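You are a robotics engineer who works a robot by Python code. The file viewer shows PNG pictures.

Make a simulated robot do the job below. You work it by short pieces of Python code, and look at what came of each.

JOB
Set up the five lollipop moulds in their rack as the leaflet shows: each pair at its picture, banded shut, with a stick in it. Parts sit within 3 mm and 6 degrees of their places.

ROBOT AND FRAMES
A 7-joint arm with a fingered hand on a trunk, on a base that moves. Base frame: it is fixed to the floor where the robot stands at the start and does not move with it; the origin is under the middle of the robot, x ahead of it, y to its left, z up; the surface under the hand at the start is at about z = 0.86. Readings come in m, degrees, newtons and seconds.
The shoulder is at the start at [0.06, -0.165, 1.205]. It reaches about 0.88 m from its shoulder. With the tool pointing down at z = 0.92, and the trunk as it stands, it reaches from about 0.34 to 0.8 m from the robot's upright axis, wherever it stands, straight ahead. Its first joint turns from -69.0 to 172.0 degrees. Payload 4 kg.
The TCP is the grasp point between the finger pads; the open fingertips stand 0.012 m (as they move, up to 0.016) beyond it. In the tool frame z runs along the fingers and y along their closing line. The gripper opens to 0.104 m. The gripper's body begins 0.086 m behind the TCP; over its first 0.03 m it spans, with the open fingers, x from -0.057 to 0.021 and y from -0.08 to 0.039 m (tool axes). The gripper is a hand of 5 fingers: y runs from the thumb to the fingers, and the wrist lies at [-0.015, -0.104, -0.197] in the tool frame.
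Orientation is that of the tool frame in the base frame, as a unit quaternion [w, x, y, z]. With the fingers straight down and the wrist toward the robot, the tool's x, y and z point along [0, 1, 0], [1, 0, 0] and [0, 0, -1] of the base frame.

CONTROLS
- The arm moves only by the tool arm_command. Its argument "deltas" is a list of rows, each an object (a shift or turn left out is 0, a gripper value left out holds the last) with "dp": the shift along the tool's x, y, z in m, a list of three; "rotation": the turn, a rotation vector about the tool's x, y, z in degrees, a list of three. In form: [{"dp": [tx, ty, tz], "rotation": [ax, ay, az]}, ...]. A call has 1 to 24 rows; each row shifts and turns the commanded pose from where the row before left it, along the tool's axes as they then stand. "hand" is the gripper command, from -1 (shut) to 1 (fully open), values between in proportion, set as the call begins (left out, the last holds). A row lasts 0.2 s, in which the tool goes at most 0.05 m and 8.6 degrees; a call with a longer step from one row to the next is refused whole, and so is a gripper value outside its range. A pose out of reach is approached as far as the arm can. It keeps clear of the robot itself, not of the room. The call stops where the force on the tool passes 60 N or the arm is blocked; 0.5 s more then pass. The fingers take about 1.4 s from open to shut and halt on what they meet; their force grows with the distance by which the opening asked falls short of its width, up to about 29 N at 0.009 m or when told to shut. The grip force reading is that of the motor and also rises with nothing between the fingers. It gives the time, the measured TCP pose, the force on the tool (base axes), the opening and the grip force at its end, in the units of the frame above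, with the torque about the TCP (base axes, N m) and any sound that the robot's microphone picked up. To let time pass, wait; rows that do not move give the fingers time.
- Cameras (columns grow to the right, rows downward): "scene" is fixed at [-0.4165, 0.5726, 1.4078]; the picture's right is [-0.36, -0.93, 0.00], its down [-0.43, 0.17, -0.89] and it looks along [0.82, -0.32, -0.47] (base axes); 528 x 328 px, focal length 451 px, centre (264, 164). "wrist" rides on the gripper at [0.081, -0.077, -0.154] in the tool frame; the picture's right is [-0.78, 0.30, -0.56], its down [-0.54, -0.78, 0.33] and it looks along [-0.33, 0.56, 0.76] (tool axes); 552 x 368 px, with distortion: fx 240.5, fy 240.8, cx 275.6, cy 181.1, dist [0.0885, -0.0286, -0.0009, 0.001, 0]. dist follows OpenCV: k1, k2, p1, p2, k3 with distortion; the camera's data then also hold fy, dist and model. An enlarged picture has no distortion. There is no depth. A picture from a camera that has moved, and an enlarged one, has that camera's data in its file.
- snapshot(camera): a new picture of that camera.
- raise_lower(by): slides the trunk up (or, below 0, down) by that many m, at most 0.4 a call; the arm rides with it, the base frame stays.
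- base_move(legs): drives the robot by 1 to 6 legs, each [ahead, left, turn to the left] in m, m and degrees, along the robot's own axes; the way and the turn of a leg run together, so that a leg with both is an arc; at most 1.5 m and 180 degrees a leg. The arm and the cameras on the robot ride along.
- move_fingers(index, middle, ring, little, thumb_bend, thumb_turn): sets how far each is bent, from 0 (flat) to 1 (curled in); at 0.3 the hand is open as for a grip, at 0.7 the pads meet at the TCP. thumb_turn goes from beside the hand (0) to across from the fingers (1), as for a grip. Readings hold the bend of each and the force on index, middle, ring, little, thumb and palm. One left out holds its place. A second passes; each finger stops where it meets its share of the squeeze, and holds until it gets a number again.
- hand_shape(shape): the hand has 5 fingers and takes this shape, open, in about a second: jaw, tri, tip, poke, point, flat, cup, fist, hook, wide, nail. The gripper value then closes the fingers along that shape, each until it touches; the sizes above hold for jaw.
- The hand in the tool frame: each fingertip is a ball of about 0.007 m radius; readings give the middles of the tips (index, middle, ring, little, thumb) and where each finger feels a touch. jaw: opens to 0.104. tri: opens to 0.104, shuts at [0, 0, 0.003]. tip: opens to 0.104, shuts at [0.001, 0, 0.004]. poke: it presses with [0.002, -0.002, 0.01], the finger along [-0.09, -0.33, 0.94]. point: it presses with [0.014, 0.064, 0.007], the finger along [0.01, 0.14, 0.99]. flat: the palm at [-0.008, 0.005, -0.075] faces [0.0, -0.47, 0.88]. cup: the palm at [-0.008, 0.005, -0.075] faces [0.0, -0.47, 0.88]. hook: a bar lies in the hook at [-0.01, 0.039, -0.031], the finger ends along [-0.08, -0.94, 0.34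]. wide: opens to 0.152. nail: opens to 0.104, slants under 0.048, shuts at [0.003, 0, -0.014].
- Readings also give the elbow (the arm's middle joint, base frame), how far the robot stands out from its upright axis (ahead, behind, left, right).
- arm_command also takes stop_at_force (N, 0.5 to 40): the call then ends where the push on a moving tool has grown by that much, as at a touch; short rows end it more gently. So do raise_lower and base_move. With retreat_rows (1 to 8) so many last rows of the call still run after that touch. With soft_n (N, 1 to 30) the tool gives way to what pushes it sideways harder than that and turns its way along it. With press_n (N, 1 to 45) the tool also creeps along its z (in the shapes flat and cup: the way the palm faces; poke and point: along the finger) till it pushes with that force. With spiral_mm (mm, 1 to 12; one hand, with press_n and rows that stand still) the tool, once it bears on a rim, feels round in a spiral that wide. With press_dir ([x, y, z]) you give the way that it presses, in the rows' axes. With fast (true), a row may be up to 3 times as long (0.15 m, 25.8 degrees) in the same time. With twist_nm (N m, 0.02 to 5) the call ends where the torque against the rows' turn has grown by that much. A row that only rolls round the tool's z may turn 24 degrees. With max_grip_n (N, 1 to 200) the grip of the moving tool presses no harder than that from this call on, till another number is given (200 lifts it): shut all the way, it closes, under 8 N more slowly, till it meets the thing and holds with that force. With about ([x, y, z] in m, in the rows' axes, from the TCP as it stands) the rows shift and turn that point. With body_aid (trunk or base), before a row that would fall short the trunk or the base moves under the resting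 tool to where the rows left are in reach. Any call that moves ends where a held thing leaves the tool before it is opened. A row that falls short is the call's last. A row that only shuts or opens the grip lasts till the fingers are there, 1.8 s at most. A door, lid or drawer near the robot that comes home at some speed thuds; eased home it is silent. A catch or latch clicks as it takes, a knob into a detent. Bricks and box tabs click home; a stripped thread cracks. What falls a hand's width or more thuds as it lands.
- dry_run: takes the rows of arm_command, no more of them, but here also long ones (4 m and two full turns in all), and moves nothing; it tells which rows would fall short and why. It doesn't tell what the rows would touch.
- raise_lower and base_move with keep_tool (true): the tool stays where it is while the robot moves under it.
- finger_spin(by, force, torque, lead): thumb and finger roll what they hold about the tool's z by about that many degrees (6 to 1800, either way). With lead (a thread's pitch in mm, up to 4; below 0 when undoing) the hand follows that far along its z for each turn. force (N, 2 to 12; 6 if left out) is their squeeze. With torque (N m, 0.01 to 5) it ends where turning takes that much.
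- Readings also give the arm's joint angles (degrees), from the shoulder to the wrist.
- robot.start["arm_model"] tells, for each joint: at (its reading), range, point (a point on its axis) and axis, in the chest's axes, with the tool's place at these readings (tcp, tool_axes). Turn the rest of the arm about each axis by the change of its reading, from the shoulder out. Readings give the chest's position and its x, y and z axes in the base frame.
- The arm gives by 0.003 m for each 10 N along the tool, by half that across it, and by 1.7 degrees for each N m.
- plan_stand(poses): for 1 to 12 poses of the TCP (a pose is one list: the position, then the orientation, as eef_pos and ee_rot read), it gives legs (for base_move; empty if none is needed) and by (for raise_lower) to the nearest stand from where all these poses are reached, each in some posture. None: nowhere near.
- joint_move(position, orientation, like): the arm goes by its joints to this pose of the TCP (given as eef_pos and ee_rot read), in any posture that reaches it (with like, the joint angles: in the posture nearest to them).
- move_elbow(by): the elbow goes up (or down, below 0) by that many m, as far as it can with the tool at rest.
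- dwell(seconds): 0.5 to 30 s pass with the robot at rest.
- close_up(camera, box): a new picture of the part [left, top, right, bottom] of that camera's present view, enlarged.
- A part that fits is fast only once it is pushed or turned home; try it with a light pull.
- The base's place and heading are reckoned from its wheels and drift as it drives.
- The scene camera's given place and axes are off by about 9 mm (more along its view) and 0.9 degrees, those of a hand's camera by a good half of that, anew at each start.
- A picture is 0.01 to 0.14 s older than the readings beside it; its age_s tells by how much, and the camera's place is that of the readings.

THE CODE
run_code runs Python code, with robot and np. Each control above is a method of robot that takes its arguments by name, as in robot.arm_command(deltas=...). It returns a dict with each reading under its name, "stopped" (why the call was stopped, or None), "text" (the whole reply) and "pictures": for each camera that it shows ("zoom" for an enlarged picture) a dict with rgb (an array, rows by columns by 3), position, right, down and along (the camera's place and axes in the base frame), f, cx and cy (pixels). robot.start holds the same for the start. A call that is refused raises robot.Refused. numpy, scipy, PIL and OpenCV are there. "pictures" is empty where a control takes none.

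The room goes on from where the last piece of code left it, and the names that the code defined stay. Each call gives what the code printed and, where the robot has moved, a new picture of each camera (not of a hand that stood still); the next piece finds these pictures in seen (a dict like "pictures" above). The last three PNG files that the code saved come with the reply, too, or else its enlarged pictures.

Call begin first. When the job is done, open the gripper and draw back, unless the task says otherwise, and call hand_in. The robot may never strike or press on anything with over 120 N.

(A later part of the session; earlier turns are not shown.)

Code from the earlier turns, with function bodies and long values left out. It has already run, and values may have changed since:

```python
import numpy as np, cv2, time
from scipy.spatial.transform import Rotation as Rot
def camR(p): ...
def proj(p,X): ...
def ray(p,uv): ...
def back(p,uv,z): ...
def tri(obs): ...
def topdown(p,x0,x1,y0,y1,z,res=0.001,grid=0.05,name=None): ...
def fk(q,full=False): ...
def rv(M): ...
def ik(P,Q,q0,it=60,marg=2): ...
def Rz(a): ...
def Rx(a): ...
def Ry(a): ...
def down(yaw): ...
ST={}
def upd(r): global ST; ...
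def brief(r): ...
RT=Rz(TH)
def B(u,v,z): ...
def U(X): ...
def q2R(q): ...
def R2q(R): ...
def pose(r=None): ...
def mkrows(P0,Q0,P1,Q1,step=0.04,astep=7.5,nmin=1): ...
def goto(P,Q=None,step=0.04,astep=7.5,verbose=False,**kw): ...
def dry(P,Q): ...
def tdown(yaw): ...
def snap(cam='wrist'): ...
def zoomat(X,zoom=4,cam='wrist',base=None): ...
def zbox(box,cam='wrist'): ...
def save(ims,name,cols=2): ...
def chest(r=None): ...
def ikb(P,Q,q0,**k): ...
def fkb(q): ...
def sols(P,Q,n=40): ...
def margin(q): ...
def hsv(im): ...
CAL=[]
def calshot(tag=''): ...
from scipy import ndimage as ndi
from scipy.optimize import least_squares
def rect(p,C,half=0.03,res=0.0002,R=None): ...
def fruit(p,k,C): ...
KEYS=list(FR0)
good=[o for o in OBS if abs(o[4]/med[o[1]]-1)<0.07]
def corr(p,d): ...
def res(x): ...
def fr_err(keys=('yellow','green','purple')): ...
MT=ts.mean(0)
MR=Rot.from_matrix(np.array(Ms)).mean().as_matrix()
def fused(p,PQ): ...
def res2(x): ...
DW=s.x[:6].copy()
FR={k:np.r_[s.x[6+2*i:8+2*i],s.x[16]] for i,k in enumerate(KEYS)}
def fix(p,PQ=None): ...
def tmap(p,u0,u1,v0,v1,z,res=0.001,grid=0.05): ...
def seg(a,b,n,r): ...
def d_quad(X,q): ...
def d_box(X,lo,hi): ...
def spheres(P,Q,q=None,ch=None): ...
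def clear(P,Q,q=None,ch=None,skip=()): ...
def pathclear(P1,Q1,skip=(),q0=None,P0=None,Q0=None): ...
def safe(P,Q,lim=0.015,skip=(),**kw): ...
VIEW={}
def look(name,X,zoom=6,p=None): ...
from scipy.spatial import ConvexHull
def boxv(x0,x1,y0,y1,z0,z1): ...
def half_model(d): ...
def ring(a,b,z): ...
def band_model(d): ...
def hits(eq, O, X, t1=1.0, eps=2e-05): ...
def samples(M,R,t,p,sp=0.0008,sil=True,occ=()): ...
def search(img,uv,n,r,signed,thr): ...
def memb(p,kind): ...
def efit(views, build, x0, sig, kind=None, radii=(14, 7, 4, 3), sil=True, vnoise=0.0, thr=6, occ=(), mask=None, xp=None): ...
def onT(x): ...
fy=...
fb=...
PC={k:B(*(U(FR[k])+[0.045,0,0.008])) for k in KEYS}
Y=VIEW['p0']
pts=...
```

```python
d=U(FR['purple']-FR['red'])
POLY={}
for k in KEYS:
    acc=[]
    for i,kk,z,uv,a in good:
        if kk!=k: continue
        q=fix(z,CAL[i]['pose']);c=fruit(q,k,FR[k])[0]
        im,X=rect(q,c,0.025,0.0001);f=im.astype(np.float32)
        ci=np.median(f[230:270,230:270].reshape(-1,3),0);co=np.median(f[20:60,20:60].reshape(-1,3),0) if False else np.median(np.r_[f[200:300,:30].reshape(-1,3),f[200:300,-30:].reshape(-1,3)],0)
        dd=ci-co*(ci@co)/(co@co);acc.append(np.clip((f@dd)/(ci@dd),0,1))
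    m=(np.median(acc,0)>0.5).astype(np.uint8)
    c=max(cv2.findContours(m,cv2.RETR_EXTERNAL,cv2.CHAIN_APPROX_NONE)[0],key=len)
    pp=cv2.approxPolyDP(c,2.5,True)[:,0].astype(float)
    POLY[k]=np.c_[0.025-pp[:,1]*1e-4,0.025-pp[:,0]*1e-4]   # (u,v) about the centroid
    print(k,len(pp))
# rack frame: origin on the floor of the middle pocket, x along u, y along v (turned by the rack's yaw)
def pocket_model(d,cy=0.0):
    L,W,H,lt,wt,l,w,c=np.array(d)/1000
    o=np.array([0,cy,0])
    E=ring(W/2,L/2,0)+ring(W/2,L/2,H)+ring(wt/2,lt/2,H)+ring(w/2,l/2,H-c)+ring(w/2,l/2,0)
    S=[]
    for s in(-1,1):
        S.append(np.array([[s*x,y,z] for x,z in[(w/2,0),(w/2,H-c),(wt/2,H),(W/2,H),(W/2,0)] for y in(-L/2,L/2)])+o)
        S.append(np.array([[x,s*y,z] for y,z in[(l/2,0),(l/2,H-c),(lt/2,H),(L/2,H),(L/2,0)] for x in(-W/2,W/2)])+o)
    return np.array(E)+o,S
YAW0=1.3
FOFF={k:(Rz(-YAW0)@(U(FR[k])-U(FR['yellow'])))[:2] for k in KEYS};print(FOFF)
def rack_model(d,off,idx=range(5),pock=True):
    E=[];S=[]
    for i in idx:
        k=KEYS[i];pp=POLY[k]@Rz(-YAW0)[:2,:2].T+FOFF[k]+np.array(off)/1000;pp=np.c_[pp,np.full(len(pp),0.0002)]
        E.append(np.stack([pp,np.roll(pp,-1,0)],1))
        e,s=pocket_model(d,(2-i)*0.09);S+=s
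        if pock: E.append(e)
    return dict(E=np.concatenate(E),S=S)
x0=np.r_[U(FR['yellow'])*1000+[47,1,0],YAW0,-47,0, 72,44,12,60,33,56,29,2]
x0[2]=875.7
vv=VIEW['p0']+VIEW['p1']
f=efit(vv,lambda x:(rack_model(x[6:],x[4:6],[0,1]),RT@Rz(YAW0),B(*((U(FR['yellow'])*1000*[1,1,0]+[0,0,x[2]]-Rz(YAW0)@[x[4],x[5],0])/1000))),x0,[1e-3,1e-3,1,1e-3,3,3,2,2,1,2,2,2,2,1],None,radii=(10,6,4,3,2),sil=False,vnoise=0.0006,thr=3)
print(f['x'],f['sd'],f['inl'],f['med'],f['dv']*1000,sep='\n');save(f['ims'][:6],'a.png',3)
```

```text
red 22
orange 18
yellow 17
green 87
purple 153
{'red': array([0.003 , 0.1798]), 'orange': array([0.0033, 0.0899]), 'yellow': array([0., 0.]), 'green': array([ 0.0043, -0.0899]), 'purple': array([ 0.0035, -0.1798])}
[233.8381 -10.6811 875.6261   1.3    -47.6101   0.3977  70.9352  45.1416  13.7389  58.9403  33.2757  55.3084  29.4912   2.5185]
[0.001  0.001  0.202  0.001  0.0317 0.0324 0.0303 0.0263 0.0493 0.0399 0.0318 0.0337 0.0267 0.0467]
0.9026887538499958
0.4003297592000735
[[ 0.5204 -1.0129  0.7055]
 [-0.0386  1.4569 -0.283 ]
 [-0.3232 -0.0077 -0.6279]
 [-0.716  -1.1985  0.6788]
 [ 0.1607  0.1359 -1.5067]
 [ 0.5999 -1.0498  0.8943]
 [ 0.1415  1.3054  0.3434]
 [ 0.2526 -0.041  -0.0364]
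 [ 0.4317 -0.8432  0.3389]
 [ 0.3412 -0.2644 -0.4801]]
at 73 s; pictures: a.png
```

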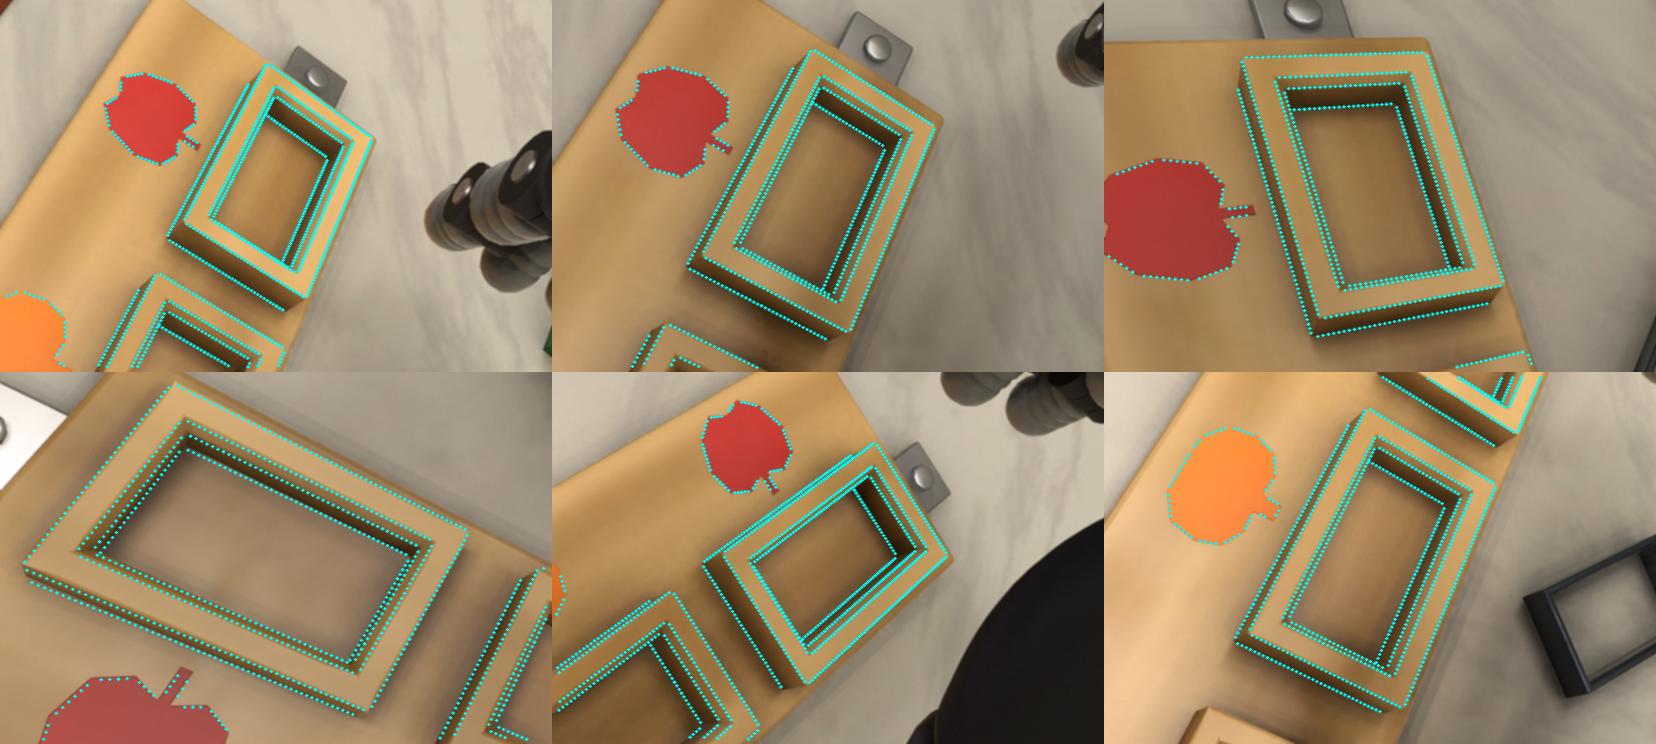

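```python
PD=[71,45.1,13.8,59,33.3,55.3,29.4,2.3];FO=[-47.6,0.4]
HD=[53.7,45.7,13.6,29.8,57.9,2.0];BD=[53.1,35.1,13.6,48.0,29.8];ZT=0.8638
safe(B(0.25,0.2,1.03),tdown(90))
ims=[];ims2=[]
for sh in ['tip','tri','nail','jaw']:
    r=upd(robot.hand_shape(shape=sh))
    for h in [0.3,0.05,-0.1,-0.45,-0.7,-0.9]:
        r=upd(robot.arm_command(deltas=[{'dp':[0,0,0]}],hand=h))
        print(sh,h,r['opening'],r['bend'],(np.array(r['fingertips'])*1000).round(1).tolist())
        if h==-0.1:
            ims.append(zbox([170,130,420,350]));ims2.append(zoomat(np.array(r['eef_pos'])+[0,0,0.03],4,'scene'))
save(ims,'a.png');save(ims2,'b.png')
```

```text
tip 0.3 0.0683 [0.44, 0.93, 0.95, 0.96, 0.44, 1.0] [[0.2, 40.1, 3.5], [-9.2, -3.6, -47.1], [-25.1, -7.0, -54.9], [-36.4, -8.4, -59.8], [0.3, -41.1, 2.3]]
tip 0.05 0.0525 [0.49, 0.93, 0.95, 0.96, 0.5, 1.0] [[0.4, 33.2, 4.1], [-9.2, -3.6, -47.1], [-25.1, -7.0, -54.9], [-36.9, -8.1, -62.1], [-0.2, -33.8, 2.3]]
tip -0.1 0.0475 [0.51, 0.93, 0.95, 0.96, 0.52, 1.0] [[-0.1, 31.1, 5.1], [-9.2, -3.6, -47.1], [-25.1, -7.0, -54.9], [-36.4, -8.6, -62.8], [0.4, -31.3, 2.8]]
tip -0.45 0.0284 [0.59, 0.93, 0.95, 0.96, 0.59, 1.0] [[-0.3, 20.9, 4.0], [-9.2, -3.6, -47.1], [-25.1, -7.0, -54.9], [-36.4, -8.6, -62.8], [-0.7, -21.4, 2.4]]
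tip -0.7 0.0163 [0.65, 0.93, 0.95, 0.96, 0.64, 1.0] [[1.3, 14.2, 2.7], [-9.2, -3.6, -47.1], [-25.1, -7.0, -54.9], [-37.5, -8.4, -62.2], [0.1, -15.9, 3.2]]
tip -0.9 0.0061 [0.68, 0.93, 0.95, 0.96, 0.68, 1.0] [[0.4, 8.8, 4.3], [-9.2, -3.6, -47.1], [-25.1, -7.0, -54.9], [-37.5, -8.4, -62.2], [0.7, -8.6, 2.9]]
tri 0.3 0.068 [0.44, 0.45, 0.95, 0.96, 0.44, 0.99] [[7.6, 41.8, 3.7], [-9.6, 40.6, 4.6], [-25.1, -7.0, -54.9], [-36.3, -8.0, -62.4], [0.0, -41.1, 3.2]]
tri 0.05 0.0546 [0.49, 0.49, 0.95, 0.96, 0.49, 1.0] [[7.6, 34.3, 4.1], [-9.8, 34.2, 3.6], [-25.1, -7.0, -54.9], [-36.3, -8.0, -62.4], [-0.6, -36.0, 3.3]]
tri -0.1 0.0469 [0.52, 0.52, 0.95, 0.96, 0.52, 1.0] [[8.5, 29.9, 4.1], [-9.3, 30.1, 4.1], [-25.0, -6.5, -55.8], [-37.1, -8.3, -62.2], [-0.1, -30.4, 3.2]]
tri -0.45 0.028 [0.6, 0.6, 0.95, 0.96, 0.6, 1.0] [[8.3, 19.7, 4.5], [-9.0, 21.9, 2.6], [-25.3, -6.8, -55.3], [-36.0, -7.9, -61.6], [0.1, -20.1, 3.1]]
tri -0.7 0.0135 [0.64, 0.64, 0.95, 0.96, 0.65, 1.0] [[8.4, 13.7, 4.2], [-9.0, 14.8, 4.0], [-25.3, -6.8, -55.3], [-36.0, -7.9, -61.6], [0.3, -13.2, 2.8]]
tri -0.9 0.0053 [0.68, 0.68, 0.95, 0.96, 0.68, 1.0] [[7.6, 10.3, 3.9], [-8.7, 10.2, 4.3], [-25.3, -6.8, -55.3], [-36.0, -7.9, -61.6], [0.3, -10.1, 3.1]]
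nail 0.3 0.0685 [0.45, 0.93, 0.95, 0.96, 0.41, 1.0] [[0.5, 40.2, 1.3], [-9.0, -3.0, -46.7], [-25.3, -6.8, -55.3], [-36.0, -7.9, -61.6], [-0.1, -41.8, 1.0]]
nail 0.05 0.0554 [0.54, 0.93, 0.95, 0.96, 0.38, 1.0] [[0.5, 34.5, -8.0], [-9.0, -3.0, -46.7], [-25.3, -6.8, -55.3], [-36.0, -7.9, -61.6], [-0.2, -34.0, -10.0]]
nail -0.1 0.046 [0.62, 0.93, 0.95, 0.96, 0.39, 1.0] [[0.7, 30.0, -13.3], [-9.5, -2.6, -48.2], [-25.0, -6.5, -56.2], [-36.0, -7.9, -61.6], [1.5, -29.9, -14.1]]
nail -0.45 0.0292 [0.7, 0.93, 0.95, 0.96, 0.5, 1.0] [[1.3, 21.8, -13.7], [-8.5, -4.0, -46.9], [-25.0, -6.5, -56.2], [-36.4, -7.7, -62.0], [2.4, -22.9, -14.6]]
nail -0.7 0.0152 [0.73, 0.93, 0.95, 0.96, 0.5, 1.0] [[3.1, 14.6, -12.6], [-8.5, -4.0, -46.9], [-25.0, -6.5, -56.2], [-36.4, -7.7, -62.0], [1.8, -15.8, -15.1]]
nail -0.9 0.0054 [0.74, 0.93, 0.95, 0.96, 0.5, 1.0] [[3.2, 10.3, -12.7], [-8.5, -4.0, -46.9], [-25.0, -6.5, -56.2], [-35.9, -7.9, -61.5], [2.3, -9.8, -15.1]]
jaw 0.3 0.0654 [0.45, 0.45, 0.44, 0.44, 0.45, 0.99] [[5.5, 40.4, 3.6], [-11.2, 40.6, 4.2], [-27.6, 42.9, -0.5], [-42.8, 43.0, -13.3], [-0.5, -39.8, 3.4]]
jaw 0.05 0.0543 [0.49, 0.49, 0.49, 0.49, 0.5, 1.0] [[5.8, 33.5, 3.5], [-11.0, 33.8, 3.9], [-27.3, 34.9, -0.3], [-43.7, 36.6, -11.7], [-0.7, -34.5, 3.4]]
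jaw -0.1 0.0465 [0.53, 0.52, 0.52, 0.52, 0.51, 1.0] [[6.5, 30.4, 3.6], [-11.4, 30.5, 3.8], [-26.8, 31.1, -0.3], [-43.3, 32.7, -11.9], [-0.1, -30.9, 2.5]]
jaw -0.45 0.0287 [0.59, 0.59, 0.59, 0.59, 0.59, 1.0] [[5.9, 21.6, 4.0], [-11.0, 20.8, 3.6], [-27.2, 21.4, -0.3], [-42.9, 24.2, -12.5], [0.7, -22.6, 2.7]]
jaw -0.7 0.0163 [0.65, 0.66, 0.64, 0.64, 0.65, 1.0] [[5.9, 14.9, 2.2], [-10.9, 13.5, 3.0], [-27.4, 16.5, 0.0], [-42.0, 18.2, -12.0], [1.0, -10.9, 2.1]]
jaw -0.9 0.0054 [0.68, 0.68, 0.68, 0.68, 0.68, 1.0] [[6.7, 9.8, 4.2], [-10.9, 10.4, 4.0], [-27.0, 9.6, -0.4], [-41.7, 11.8, -12.0], [0.3, -11.3, 3.1]]
at 107 s; pictures: scene, wrist, a.png, b.png
```

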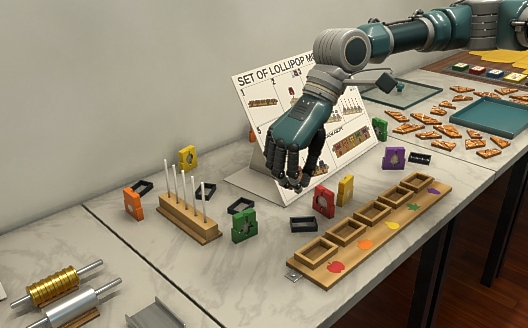

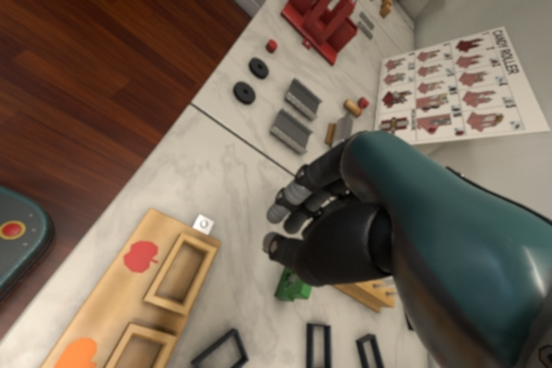

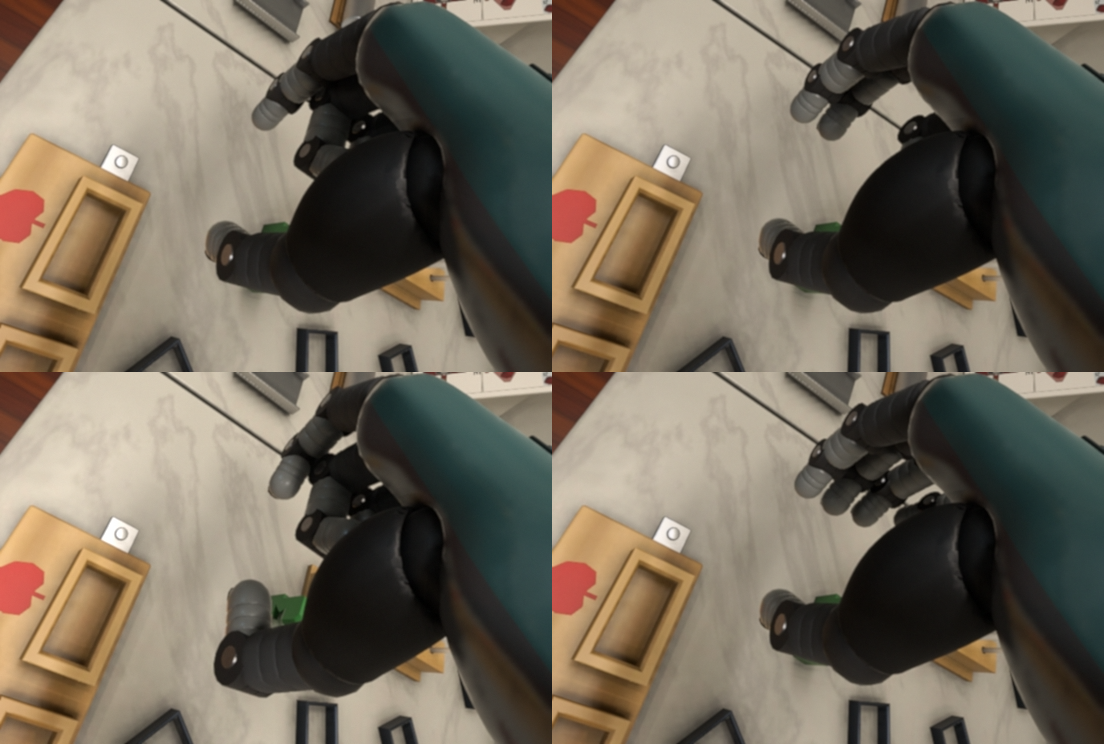

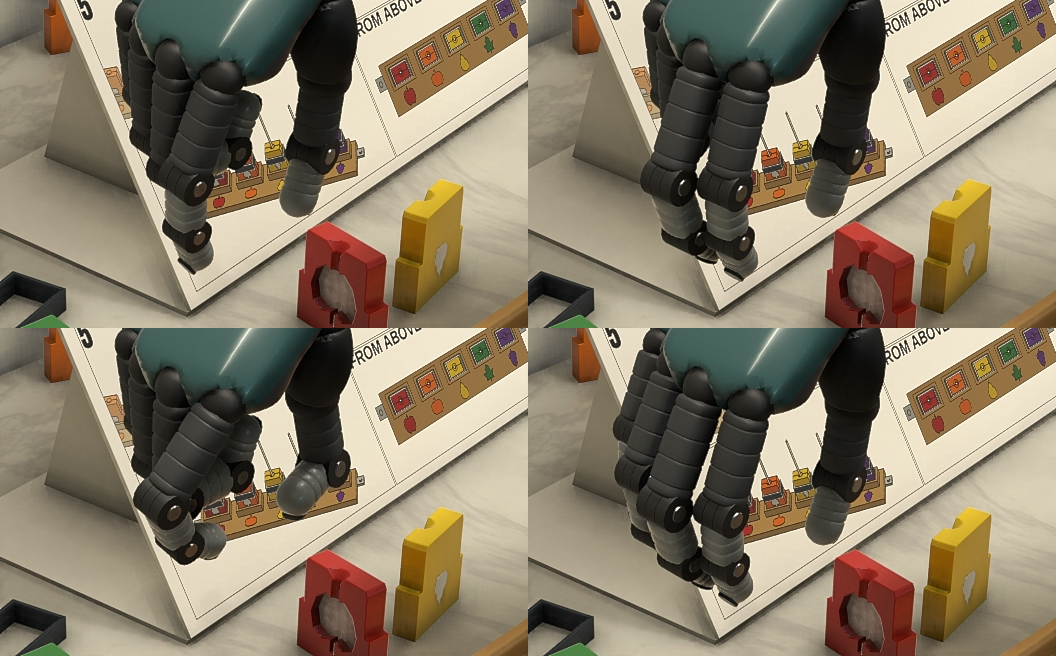

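```python
from scipy.optimize import minimize
HM=half_model(HD);BM=band_model(BD)
def cmask(p,k):
    h=hsv(p['rgb']).astype(int);H,S,V=h[...,0],h[...,1],h[...,2]
    if k=='dark': return (V<75)
    return {'red':((H<6)|(H>170))&(S>120),'orange':(H>=6)&(H<16)&(S>165),'yellow':(H>19)&(H<35)&(S>160),'green':(H>40)&(H<80)&(S>70),'purple':(H>120)&(H<160)&(S>60)}[k]&(V>35)
def sil(M,R,t,p,sc=0.5):
    H,W=p['rgb'].shape[:2];im=np.zeros((int(H*sc),int(W*sc)),np.uint8)
    for s in M['S']:
        uv=np.clip(proj(p,s@R.T+t)*sc,-3000,3000);cv2.fillConvexPoly(im,cv2.convexHull((uv*16).astype(np.int32)),255,cv2.LINE_AA,4)
    return im/255.
def coarse(views,M,k,u,v,yaws=range(0,180,30),z=None):
    z=ZT*1000 if z is None else z;ms=[]
    for p in views:
        m=cmask(p,k)
        if k!='dark': m=ndi.binary_fill_holes(ndi.binary_closing(m,iterations=2))
        ig=(hsv(p['rgb'])[...,2]<80)&~m if k!='dark' else np.zeros_like(m)
        H,W=m.shape;f=lambda a:cv2.resize(a.astype(np.float32),(W//2,H//2),interpolation=cv2.INTER_AREA)
        ms.append((f(m),1-f(ig)))
    def cost(x):
        R,t=onT([x[0],x[1],z,x[2]]);c=0
        for p,(m,w) in zip(views,ms):
            s=sil(M,R,t,p)*w;i=(s*m).sum();c-=i/(s.sum()+m.sum()-i+1e-6)
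        return c/len(views)
    best=None
    for y in yaws:
        x0=np.array([u,v,y],float);r=minimize(cost,x0,method='Nelder-Mead',options=dict(initial_simplex=np.vstack([x0,x0+np.diag([6,6,12.])]),xatol=0.2,fatol=1e-3,maxfev=150))
        if best is None or r.fun<best.fun: best=r
    return best.x,-best.fun
def find_half(views,k,u,v,yaw=None,redo=True):
    if redo:
        x,iou=coarse(views,HM,k,u,v,range(0,180,30) if yaw is None else [yaw])
    else: x,iou=[u,v,yaw],0
    f=efit(views,lambda x:(HM,*onT(x)),[x[0],x[1],ZT*1000,x[2]],[3,3,0.7,4],k,vnoise=0.0005 if len(views)>1 else 0,radii=(12,6,4,3))
    print(k,'half',f['x'].round(2),'iou %.2f inl %.2f med %.2f'%(iou,f['inl'],f['med']));return f
fr=find_half(VIEW['r'][1:5],'red',325,45)
save(fr['ims'],'a.png')
r=upd(robot.hand_shape(shape='tip'));r=upd(robot.arm_command(deltas=[{'dp':[0,0,0]}],hand=0.3))
```

```text
red half [324.23  39.31 862.49 172.68] iou 0.91 inl 0.84 med 0.45
at 110 s; pictures: scene, wrist, a.png
```

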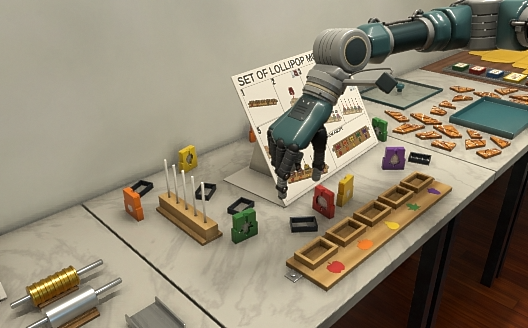

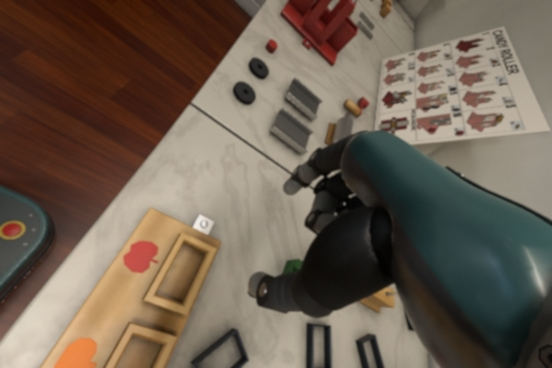

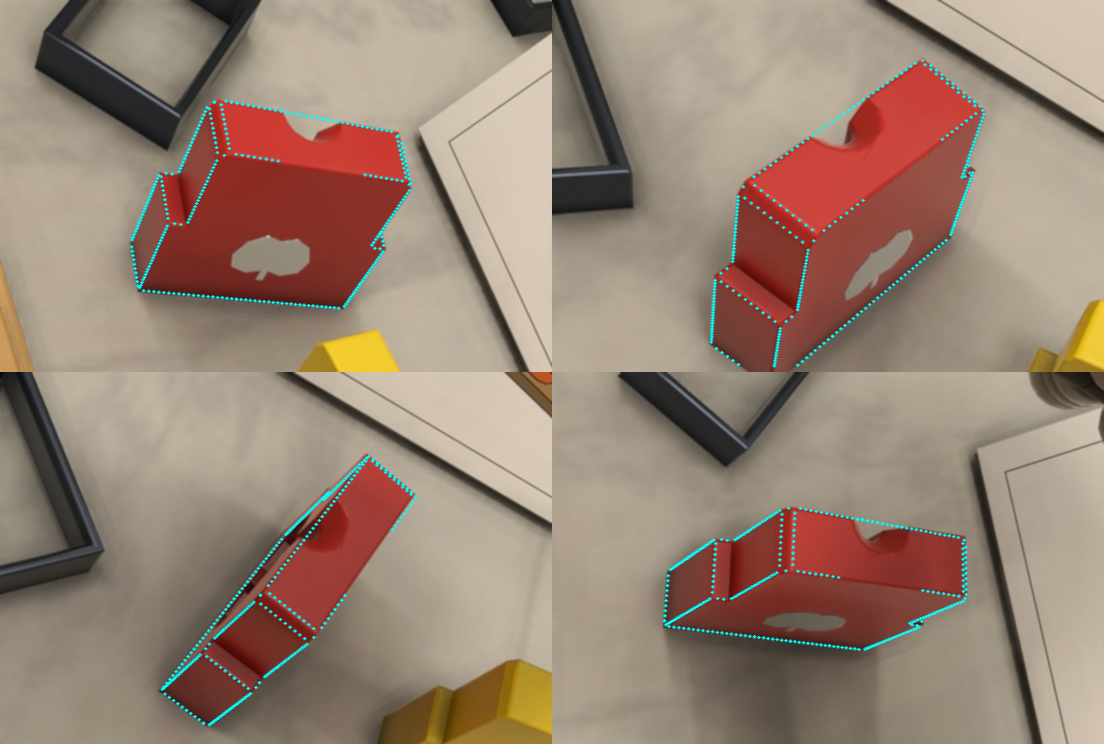

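```python
HD=[53.8,45.8,13.8,29.8,57.9,2.0];HM=half_model(HD)
def mkHS(op=0.068):
    y=op/2+0.007
    H=seg([0,y,0.003],[0,y+0.008,-0.018],3,0.009)+seg([0,y+0.008,-0.018],[0.003,y+0.008,-0.04],3,0.011)+seg([0.003,y+0.008,-0.04],[0.006,0.03,-0.08],4,0.012)
    for x in [-0.011,-0.028,-0.043]: H+=seg([x,0.03,-0.08],[x,0.028,-0.037],3,0.012)+seg([x,0.028,-0.037],[x,0.0,-0.034],3,0.011)
    for x in [0.006,-0.011,-0.028,-0.043]: H+=seg([x,0.02,-0.085],[x*0.7-0.004,-0.04,-0.12],4,0.02)
    H+=seg([0,-y,0.003],[0,-y-0.008,-0.025],3,0.010)+seg([0,-y-0.008,-0.03],[0,-0.04,-0.1],5,0.016)
    H+=[np.r_[-0.015,-0.06,-0.138,0.042],np.r_[-0.015,-0.08,-0.165,0.042],np.r_[-0.015,-0.104,-0.197,0.06],np.r_[0.087,-0.087,-0.168,0.032],np.r_[0.045,-0.075,-0.15,0.022]]
    return np.array(H)
HS=mkHS()
def rel(dw=(0,0,0),rot=(0,0,0),n=1,tail=0,**kw):
    # shift by dw (base axes, m) and turn by rot (base axes, degrees) from the commanded pose
    P0,Q0=pose();rows=mkrows(P0,Q0,P0+np.asarray(dw,float),Rot.from_rotvec(np.radians(rot)).as_matrix()@Q0,nmin=n)+[{'dp':[0,0,0]}]*tail
    r=upd(robot.arm_command(deltas=rows,**kw))
    if r['stopped']: print('STOPPED',r['stopped'])
    return r
def intool(R,t):
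    P,Q=pose();return Q.T@R,Q.T@(t-P)
def fixT(p):
    # camera placed by the tool's reading and the mean mount: exact relative to the tool
    P,Q=pose();q=dict(p);q['position']=P+Q@MT;q['right'],q['down'],q['along']=MR@Q.T;return corr(q,DW)
def zT(X,zoom=4):
    p=fixT(dict(CAL[0]['full']));return fixT(zoomat(X,zoom,base=p))
safe(B(0.3,0.05,1.0),tdown(-7.3))
safe(B(0.3242,0.0393,0.946),tdown(-7.3))
X=B(0.324,0.039,0.897)
for d in [0,0.5,0.5,0.5,-0.5,-0.5,-0.5,0]:
    rel(pose()[1][:,0]*d/1000,tail=1)
    z=zT(X,4);f=efit([z],lambda x:(HM,*onT(x)),[324.2,39.3,ZT*1000,-7.3],[3,3,2,4],'red',radii=(12,6,4,3))
    R,t=intool(f['R'],f['t']+[0,0,0.058]);print(d,t*1000,f['x'],f['sd'],f['inl'])
save(f['ims'],'a.png')
```

```text
0 [-0.0908 -1.6598 27.1271] [323.9259  38.7539 861.2719  -6.5539] [0.0844 0.1336 0.2923 0.156 ] 0.982078853046595
0.5 [-1.2004 -2.0316 27.237 ] [323.6614  39.4088 862.0664  -6.6583] [0.0821 0.1353 0.299  0.1564] 0.989247311827957
0.5 [-1.1027 -2.0115 27.1532] [323.5994  39.2439 861.954   -6.5455] [0.0823 0.1337 0.2897 0.1568] 0.985663082437276
0.5 [-1.5315 -1.9707 27.2027] [324.8485  39.2729 861.1084  -6.5604] [0.0828 0.1351 0.2924 0.1576] 0.985663082437276
-0.5 [-2.0403 -2.6433 27.2382] [324.185   37.4253 861.4762  -6.5506] [0.0819 0.1349 0.2901 0.1581] 0.985663082437276
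-0.5 [-0.928  -2.7176 26.2159] [323.9301  38.145  862.1861  -6.6809] [0.0812 0.1346 0.2998 0.1567] 0.989247311827957
-0.5 [-0.4783 -2.6834 26.7799] [324.2064  38.2129 862.1229  -6.598 ] [0.0819 0.1325 0.2915 0.1556] 0.985663082437276
0 [-0.4061 -2.7706 26.9388] [324.4805  37.8292 861.8635  -6.6029] [0.0824 0.133  0.2934 0.1552] 0.985663082437276
at 118 s; pictures: scene, wrist, a.png
```

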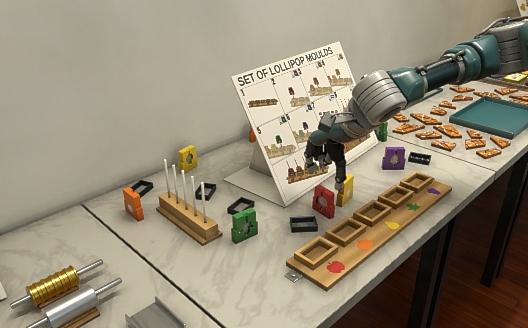

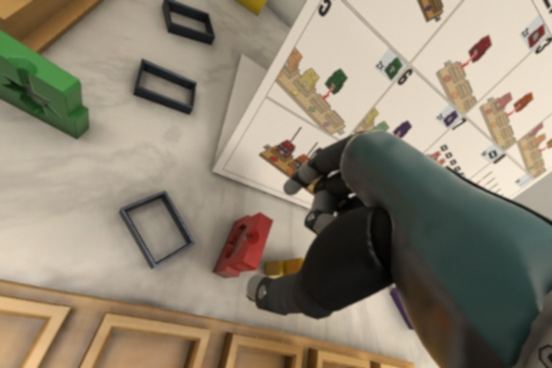

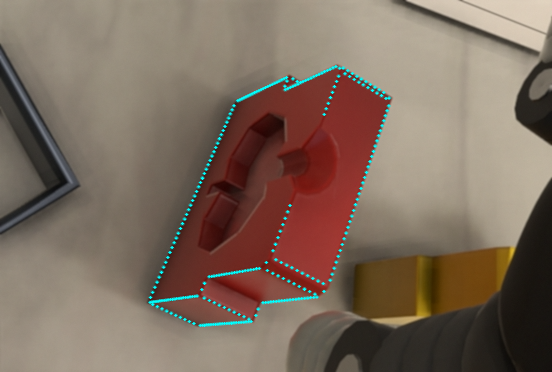

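```python
f=efit(VIEW['r'][1:5]+[z],lambda x:(half_model(x[4:]),*onT(x)),[324.2,39.3,863.8,-7,*HD],[3,3,0.3,3,2,2,2,2,2,1],'red',vnoise=0.0005)
print(f['x'],f['inl'])
def tipsov(z,r=None):
    r=r or ST;P,Q=pose();im=z['rgb'].copy()
    for i in(0,1,4):
        X=P+Q@np.array(r['fingertips'][i]);uv=proj(z,X);d=(X-z['position'])@z['along']
        cv2.circle(im,(int(uv[0]*8),int(uv[1]*8)),int(8*z['f']*0.007/d),(0,255,0),1,cv2.LINE_AA,3)
    return im
P,Q=pose()
save([tipsov(zT(P+Q@np.array(ST['fingertips'][0]),6)),tipsov(zT(P+Q@np.array(ST['fingertips'][4]),6))],'a.png')
print(ST['fingertips'])
```

```text
[323.6932  39.0524 863.8952  -6.7355  53.4944  45.3432  13.8628  29.3269  57.0716   1.7909] 0.9416282642089093
[[0.0006, 0.041, 0.0043], [-0.0092, -0.0038, -0.0476], [-0.0244, -0.007, -0.0552], [-0.0366, -0.0077, -0.0618], [0.0004, -0.0419, 0.0032]]
at 118 s; pictures: a.png
```

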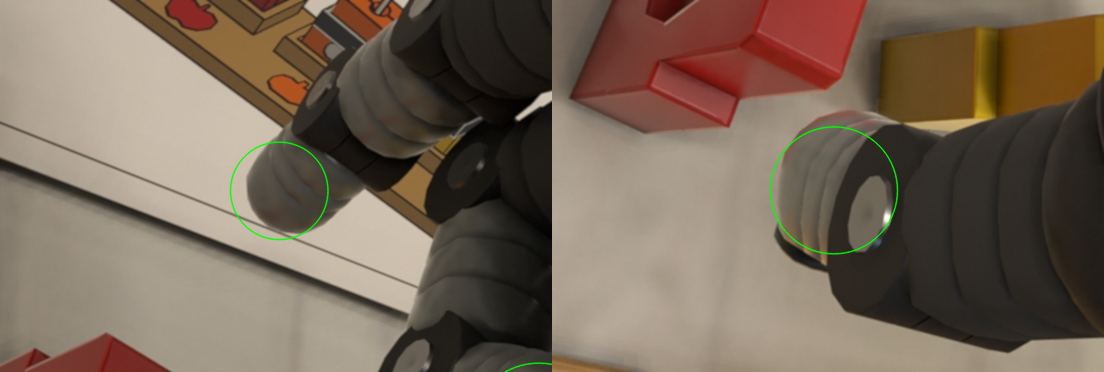

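```python
HD=[53.5,45.4,13.7,29.6,57.5,2.0];HM=half_model(HD)
GZ=0.050
def see_half(k,x,zoom=4,zs=0.5):
    z=zT(B(x[0]/1000,x[1]/1000,ZT+0.032),zoom)
    f=efit([z],lambda x:(HM,*onT(x)),[x[0],x[1],ZT*1000,x[3]],[3,3,zs,4],k,radii=(14,7,4,3));f['z']=z
    R,t=intool(f['R'],f['t']+[0,0,GZ]);print(' seen',f['x'].round(1),'in tool',(t*1000).round(1),'inl %.2f'%f['inl']);return f
f=see_half('red',[324,39,0,-6.7])
goto(f['t']+[0,0,GZ],tdown(f['x'][3]),step=0.01,stop_at_force=4)
f=see_half('red',f['x'])
save(f['ims'],'a.png');brief(ST)
```

```text
seen [324.1  38.5 863.5  -6.6] in tool [ 0.2 -3.3 33.3] inl 0.99
 seen [322.6  38.4 863.2  -6.5] in tool [0.4 0.5 0.4] inl 0.99
stopped None | pos [0.2844, 0.156, 0.9136] rot [0.0, 0.603, 0.798, 0.001] F [0.3, 0.0, 0.1] open 0.0697 grip 0.1 t 119.6
at 120 s; pictures: scene, wrist, a.png
```

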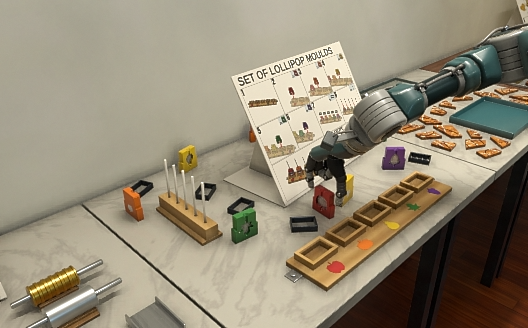

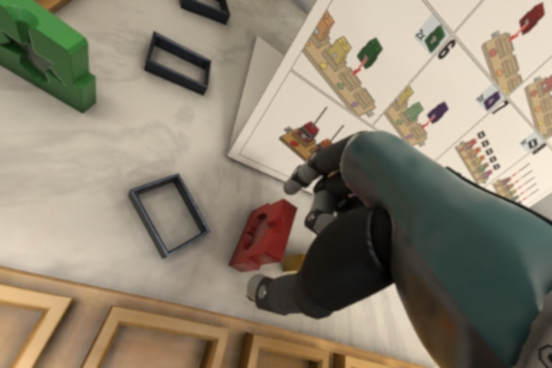

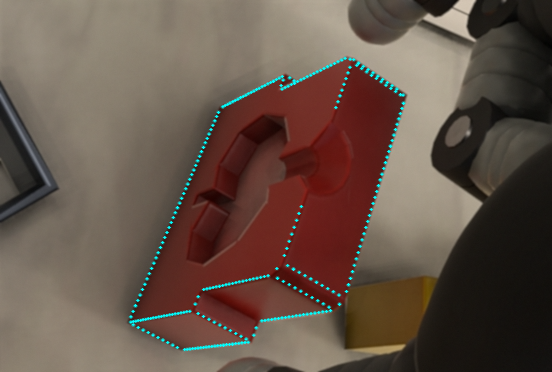

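```python
Z0={'dp':[0,0,0]}
def hand(h,**kw): return upd(robot.arm_command(deltas=[Z0],hand=float(h),**kw))
def hval(op): return op/0.052-1
def grip_info():
    print(' open',ST['opening'],'grip',ST['grasp_force'],'ff',ST['finger forces'],'tips',(np.array(ST['fingertips'])[[0,1,4]]*1000).round(1).tolist(),'F',ST['ft_force'])
HELD={}
def see_held(M,k,guess=None,zoom=4,sig=(2,2,1.0,5,5,5),occ=(),radii=(16,8,4,3),cz=0.028,sil=True):
    R0,t0=guess or (HELD['R'],HELD['t']);P,Q=pose()
    z=zT(P+Q@(t0+R0@[0,0,cz]),zoom);piv=R0.T@(-t0)
    def b(x):
        dR=Rot.from_rotvec(np.radians(x[3:6])).as_matrix();return M,Q@dR@R0,P+Q@(dR@t0+x[:3]/1000)
    f=efit([z],b,np.zeros(6),sig,k,radii=radii,occ=occ,sil=sil);f['z']=z
    R,t=intool(f['R'],f['t']);f['Rt'],f['tt']=R,t
    print(' held: change',f['x'].round(2),'sd',f['sd'].round(2),'foot in tool',(t*1000).round(1),'inl %.2f'%f['inl']);return f
R0,t0=intool(f['R'],f['t'])
hand(hval(0.052));grip_info()
hand(-1,max_grip_n=12);grip_info()
print(ST['text'])
g=see_held(HM,'red',(R0,t0))
rel([0,0,0.02],n=3);grip_info()
g2=see_held(HM,'red',(R0,t0))
save(g['ims']+g2['ims'],'a.png')
```

```text
open 0.0517 grip 0.2 ff [0.0, 0.0, 0.1, 0.1, 0.0, 0.0] tips [[-0.4, 33.8, 3.7], [-9.2, -3.8, -47.6], [0.3, -33.5, 2.7]] F [0.1, 0.3, 0.1]
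 open 0.0393 grip 11.4 ff [10.7, 0.1, 0.1, 0.1, 10.8, 0.1] tips [[-1.0, 27.4, 3.8], [-9.3, -3.9, -52.1], [0.0, -28.7, 2.1]] F [-0.7, -0.1, 0.2]
time_s: 122.5
eef_pos: [0.2843, 0.156, 0.9139]
ee_rot: [0.001, 0.604, 0.797, 0.002]
ft_force: [-0.7, -0.1, 0.2]
mean force: [-0.33, 0.08, 0.02]
torque: [0.02, 0.0, 0.02]
opening: 0.0393
grasp_force: 11.4
shape: tip
bend: [0.54, 0.96, 0.98, 1.0, 0.55, 1.0]
finger forces: [10.7, 0.1, 0.1, 0.1, 10.8, 0.1]
fingertips: [[-0.001, 0.0274, 0.0038], [-0.0093, -0.0039, -0.0521], [-0.0248, -0.0075, -0.0605], [-0.0362, -0.0073, -0.0653], [0.0, -0.0287, 0.0021]]
touch: [[-0.0002, 0.0228, 0.0035], -, -, -, [0.0003, -0.0227, 0.0023]]
joint angles: [69.0, 34.9, -96.1, 108.7, 29.4, -77.0, 91.4]
elbow: [0.2126, -0.1974, 1.1805]
joints allow a turn about the tool's z of: [100.0, -60.0]
trunk travel left (down, up): [-0.78, 0.13]
robot x, y, heading: [-0.2247, -0.0006, 21.8]
stands out: [0.579, 0.24, 0.24, 0.411]
chest position: [-0.2162, -0.0024, 1.2861]
chest axes: [[0.9285, 0.3713, -0.0026], [-0.3713, 0.9285, 0.002], [0.0032, -0.0009, 1.0]]
 held: change [ 0.15 -0.51 -0.08  0.43  0.04 -0.53] sd [0.2  0.26 0.33 0.28 0.13 0.16] foot in tool [ 0.5 -0.5 50.3] inl 0.84
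 open 0.04 grip 11.7 ff [11.3, 0.1, 0.0, 0.0, 11.4, 0.0] tips [[-1.0, 27.4, 3.8], [-8.4, -2.1, -58.2], [0.0, -28.7, 2.1]] F [0.1, -0.4, -0.4]
 held: change [ 0.25 -0.73  0.03  0.18 -0.25 -0.7 ] sd [0.2  0.26 0.34 0.28 0.13 0.16] foot in tool [ 0.3 -0.5 50.4] inl 0.83
at 124 s; pictures: scene, wrist, a.png
```

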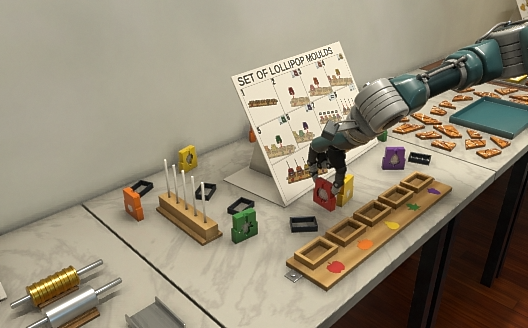

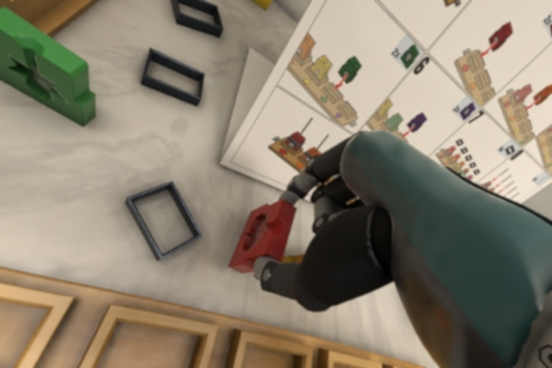

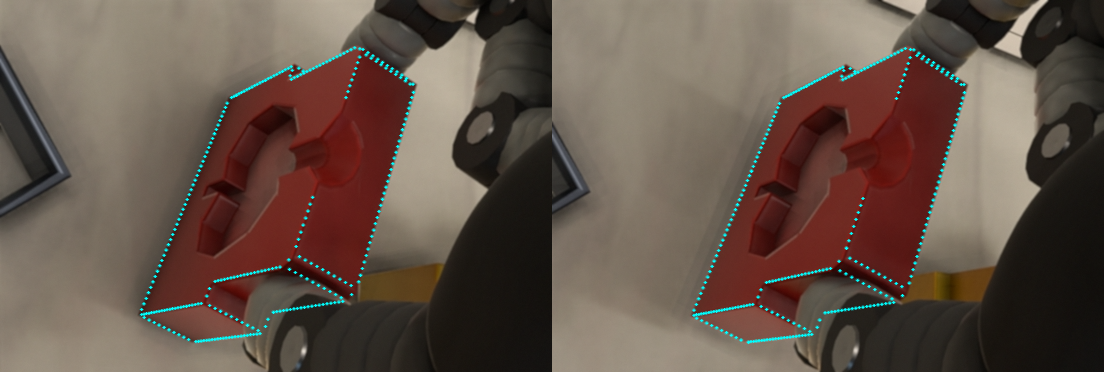

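```python
HELD=dict(R=g2['Rt'],t=g2['tt'])
for k in ['green','purple']:
    acc=[]
    for i,kk,z,uv,a in good:
        if kk!=k: continue
        q=fix(z,CAL[i]['pose']);c=fruit(q,k,FR[k])[0]
        im,X=rect(q,c,0.025,0.0001);f_=im.astype(np.float32)
        s_=(f_[...,0]-f_[...,1]) if k=='green' else (f_[...,1]-f_[...,2])
        si=np.median(s_[235:265,235:265]);so=np.median(np.r_[s_[200:300,:30],s_[200:300,-30:]])
        acc.append(np.clip((s_-so)/(si-so),0,1))
    m=(cv2.GaussianBlur(np.median(acc,0),(0,0),1)>0.5).astype(np.uint8)
    c=max(cv2.findContours(m,cv2.RETR_EXTERNAL,cv2.CHAIN_APPROX_NONE)[0],key=len)
    pp=cv2.approxPolyDP(c,2.5,True)[:,0].astype(float)
    POLY[k]=np.c_[0.025-pp[:,1]*1e-4,0.025-pp[:,0]*1e-4];print(k,len(pp))
RK=np.array([234.4,-11.0,875.6,1.3])     # rack in the table frame: middle pocket's floor, yaw
RMS=[rack_model(PD,FO,[i]) for i in range(5)]
def rk_pt(i,x=0,y=0,z=0,rk=None):
    R,t=onT(RK if rk is None else rk);return t+R@(np.array([x,y+(2-i)*90,z])/1000)
def solids(M,R,t): return [s@R.T+t for s in M['S']]
def notdark(p,uv,n):
    V=cv2.erode(p['rgb'].max(2),np.ones((7,7),np.uint8));h=hsv(p['rgb']);S=cv2.erode(h[...,1],np.ones((5,5),np.uint8))
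    I=np.clip(uv[:,1].round().astype(int),0,V.shape[0]-1),np.clip(uv[:,0].round().astype(int),0,V.shape[1]-1)
    return S[I]>70
def see_rack(i,occ=(),sig=(2,2,0.6,0.3),zoom=3.2,radii=(12,6,4,3,2)):
    z=zT(rk_pt(i,-16,0,4),zoom);R0,t0=onT(RK);c=rk_pt(i)
    def b(x):
        dR=Rz(x[3]);return RMS[i],dR@R0,c+dR@(t0-c)+RT@x[:3]/1000
    f=efit([z],b,np.zeros(4),sig,None,radii=radii,sil=False,thr=3,occ=occ,mask=notdark);f['z']=z
    f['rk']=np.r_[U(f['t'])*1000,RK[3]+f['x'][3]]
    print(' rack off',f['x'].round(2),'inl %.2f med %.2f'%(f['inl'],f['med']));return f
def held_world():
    P,Q=pose();return Q@HELD['R'],P+Q@HELD['t']
def in_rack(i,R,t,rk):
    Rr,tr=onT(rk);pos=Rr.T@(t-rk_pt(i,rk=rk))*1000;M=Rr.T@R
    yaw=np.degrees(np.arctan2(M[1,0],M[0,0]));return pos,yaw,np.degrees(M[:2,2])
def tool_for(Rp,tp):
    Q=Rp@HELD['R'].T;return tp-Q@HELD['t'],Q
def part_target(i,x,y,z,yaw,rk=None):
    rk=RK if rk is None else rk;return RT@Rz(rk[3]+yaw),rk_pt(i,x,y,z,rk)
P,Q=pose();safe(np.r_[P[:2],0.995],Q)
safe(*tool_for(*part_target(0,6.5,0,70,90)))
safe(*tool_for(*part_target(0,6.5,0,21,90)),step=0.015)
g=see_held(HM,'red');HELD=dict(R=g['Rt'],t=g['tt'])
k=see_rack(0,solids(HM,*held_world()))
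print(in_rack(0,*held_world(),k['rk']))
save(g['ims']+k['ims']+[zoomat(rk_pt(0,0,0,40),6,'scene')],'a.png')
```

```text
green 22
purple 21
 held: change [ 0.3  -0.04  0.38 -0.35  0.23  0.69] sd [0.2  0.26 0.34 0.27 0.13 0.16] foot in tool [ 0.8 -0.2 50.8] inl 0.84
 rack off [ 1.01  0.18 -0.73  0.05] inl 0.90 med 0.27
(array([ 3.7297, -0.0528, 21.1578]), np.float64(88.98884235245795), array([0.2846, 0.0747]))
at 129 s; pictures: scene, wrist, a.png
```

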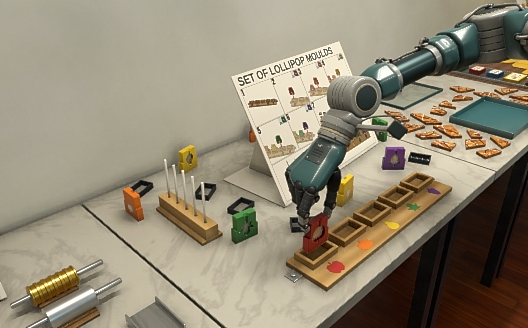

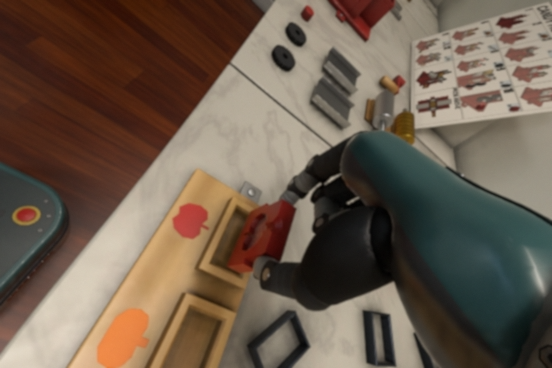

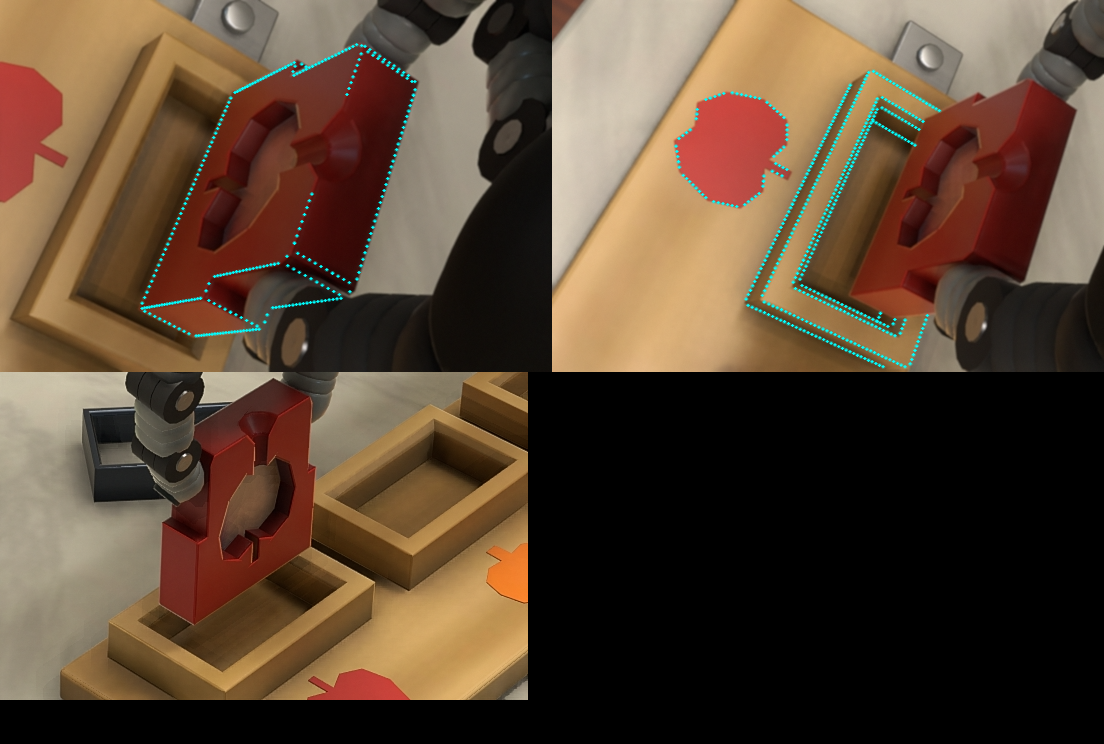

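```python
sc=snap('scene')
SZ=[zoomat(rk_pt(i,-15,0,5),6,'scene',base=sc) for i in range(5)]
# first a rough alignment from hand-picked points
pp=[(FR['red'],(336,267)),(FR['orange'],(366,244.5)),(FR['yellow'],(394,225.5)),(FR['green'],(414,206.5)),(FR['purple'],(434,191.5)),(B(0.5367,0.1007,1.1295),(231,76)),(B(0.5897,-0.318,1.1273),(341,41))]
s=least_squares(lambda d:np.r_[np.concatenate([proj(corr(sc,d),X)-uv for X,uv in pp]),d[:3]/0.01,d[3:]/0.016],np.zeros(6),x_scale=0.001)
print(s.x*1000,s.fun.round(1));DS=s.x.copy()
def campose_fit(zs,items,d0,sig,radii=(10,6,4,3,2)):
    # items: (model,R,t,kind,sil); fits one 6-dof camera offset to all
    d=d0.copy()
    for r in radii:
        ob=[]
        for z in zs:
            q=corr(z,d)
            for M,R,t,kind,sl,occ in items:
                ie,ss,uv,nn,_=samples(M,R,t,q,sil=sl,occ=occ,sp=0.0015)
                if len(ie)<10: continue
                off,ok=search(memb(z,kind),uv,nn,r,kind is not None,4);E=M['E']
                ob.append((z,((E[ie,0]+(E[ie,1]-E[ie,0])*ss[:,None])@R.T+t)[ok],(uv+off[:,None]*nn)[ok],nn[ok]))
        s=least_squares(lambda d:np.r_[np.concatenate([((proj(corr(z,d),X)-tg)*nn).sum(1) for z,X,tg,nn in ob]),(d-d0)/sig],d,x_scale=0.001,loss='cauchy',f_scale=max(0.7,r/4));d=s.x
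    print('camfit',d*1000,np.median(np.abs(s.fun)));return d
RALL=rack_model(PD,FO)
occ=solids(HM,*held_world())
zy=zoomat(B(0.32,-0.03,0.89),6,'scene',base=sc)
DS=campose_fit(SZ+[zy],[(RALL,*onT(RK),None,False,occ),(HM,*onT(fy['x']),'yellow',True,occ)],DS,np.r_[[0.005]*3,[0.005]*3])
def overlay(z,items):
    im=z['rgb'].copy()
    for M,R,t in items:
        for a in samples(M,R,t,z,sp=0.0015,sil=False)[2]: cv2.circle(im,(int(round(a[0]*8)),int(round(a[1]*8))),7,(0,255,255),-1,cv2.LINE_AA,3)
    return im
save([overlay(corr(z,DS),[(RALL,*onT(RK)),(HM,*onT(fy['x']))]) for z in SZ+[zy]],'a.png',3)
def scene_z(X,zoom=6):
    return corr(zoomat(X,zoom,'scene',base=corr(sc,DS)),DS)
zs=scene_z(rk_pt(0,0,0,45))
pos,yaw,tilt=in_rack(0,*held_world(),k['rk'])
f=efit([zs],lambda x:(HM,*part_target(0,*x)),[*pos,yaw],[1.5,1.5,1.5,2],'red',radii=(8,5,3,2));print(f['x'],f['sd'],f['inl']);save(f['ims'],'b.png')
```

```text
[11.5061  1.3604  3.7742  2.1475  6.9647 -2.659 ] [ 0.3  0.2 -0.3  0.  -0.9 -0.1  0.1  0.5  0.9  0.   1.6 -0.4 -1.8 -0.2  1.2  0.1  0.4  0.1  0.4 -0.2]
camfit [ 9.1307  5.0134  5.1334 -1.9691  2.1465 -4.5798] 0.3068043815494249
[ 4.9556 -2.0064 20.2141 89.571 ] [0.5159 0.6743 0.6298 0.1786] 0.8829787234042553
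at 129 s; pictures: a.png, b.png
```

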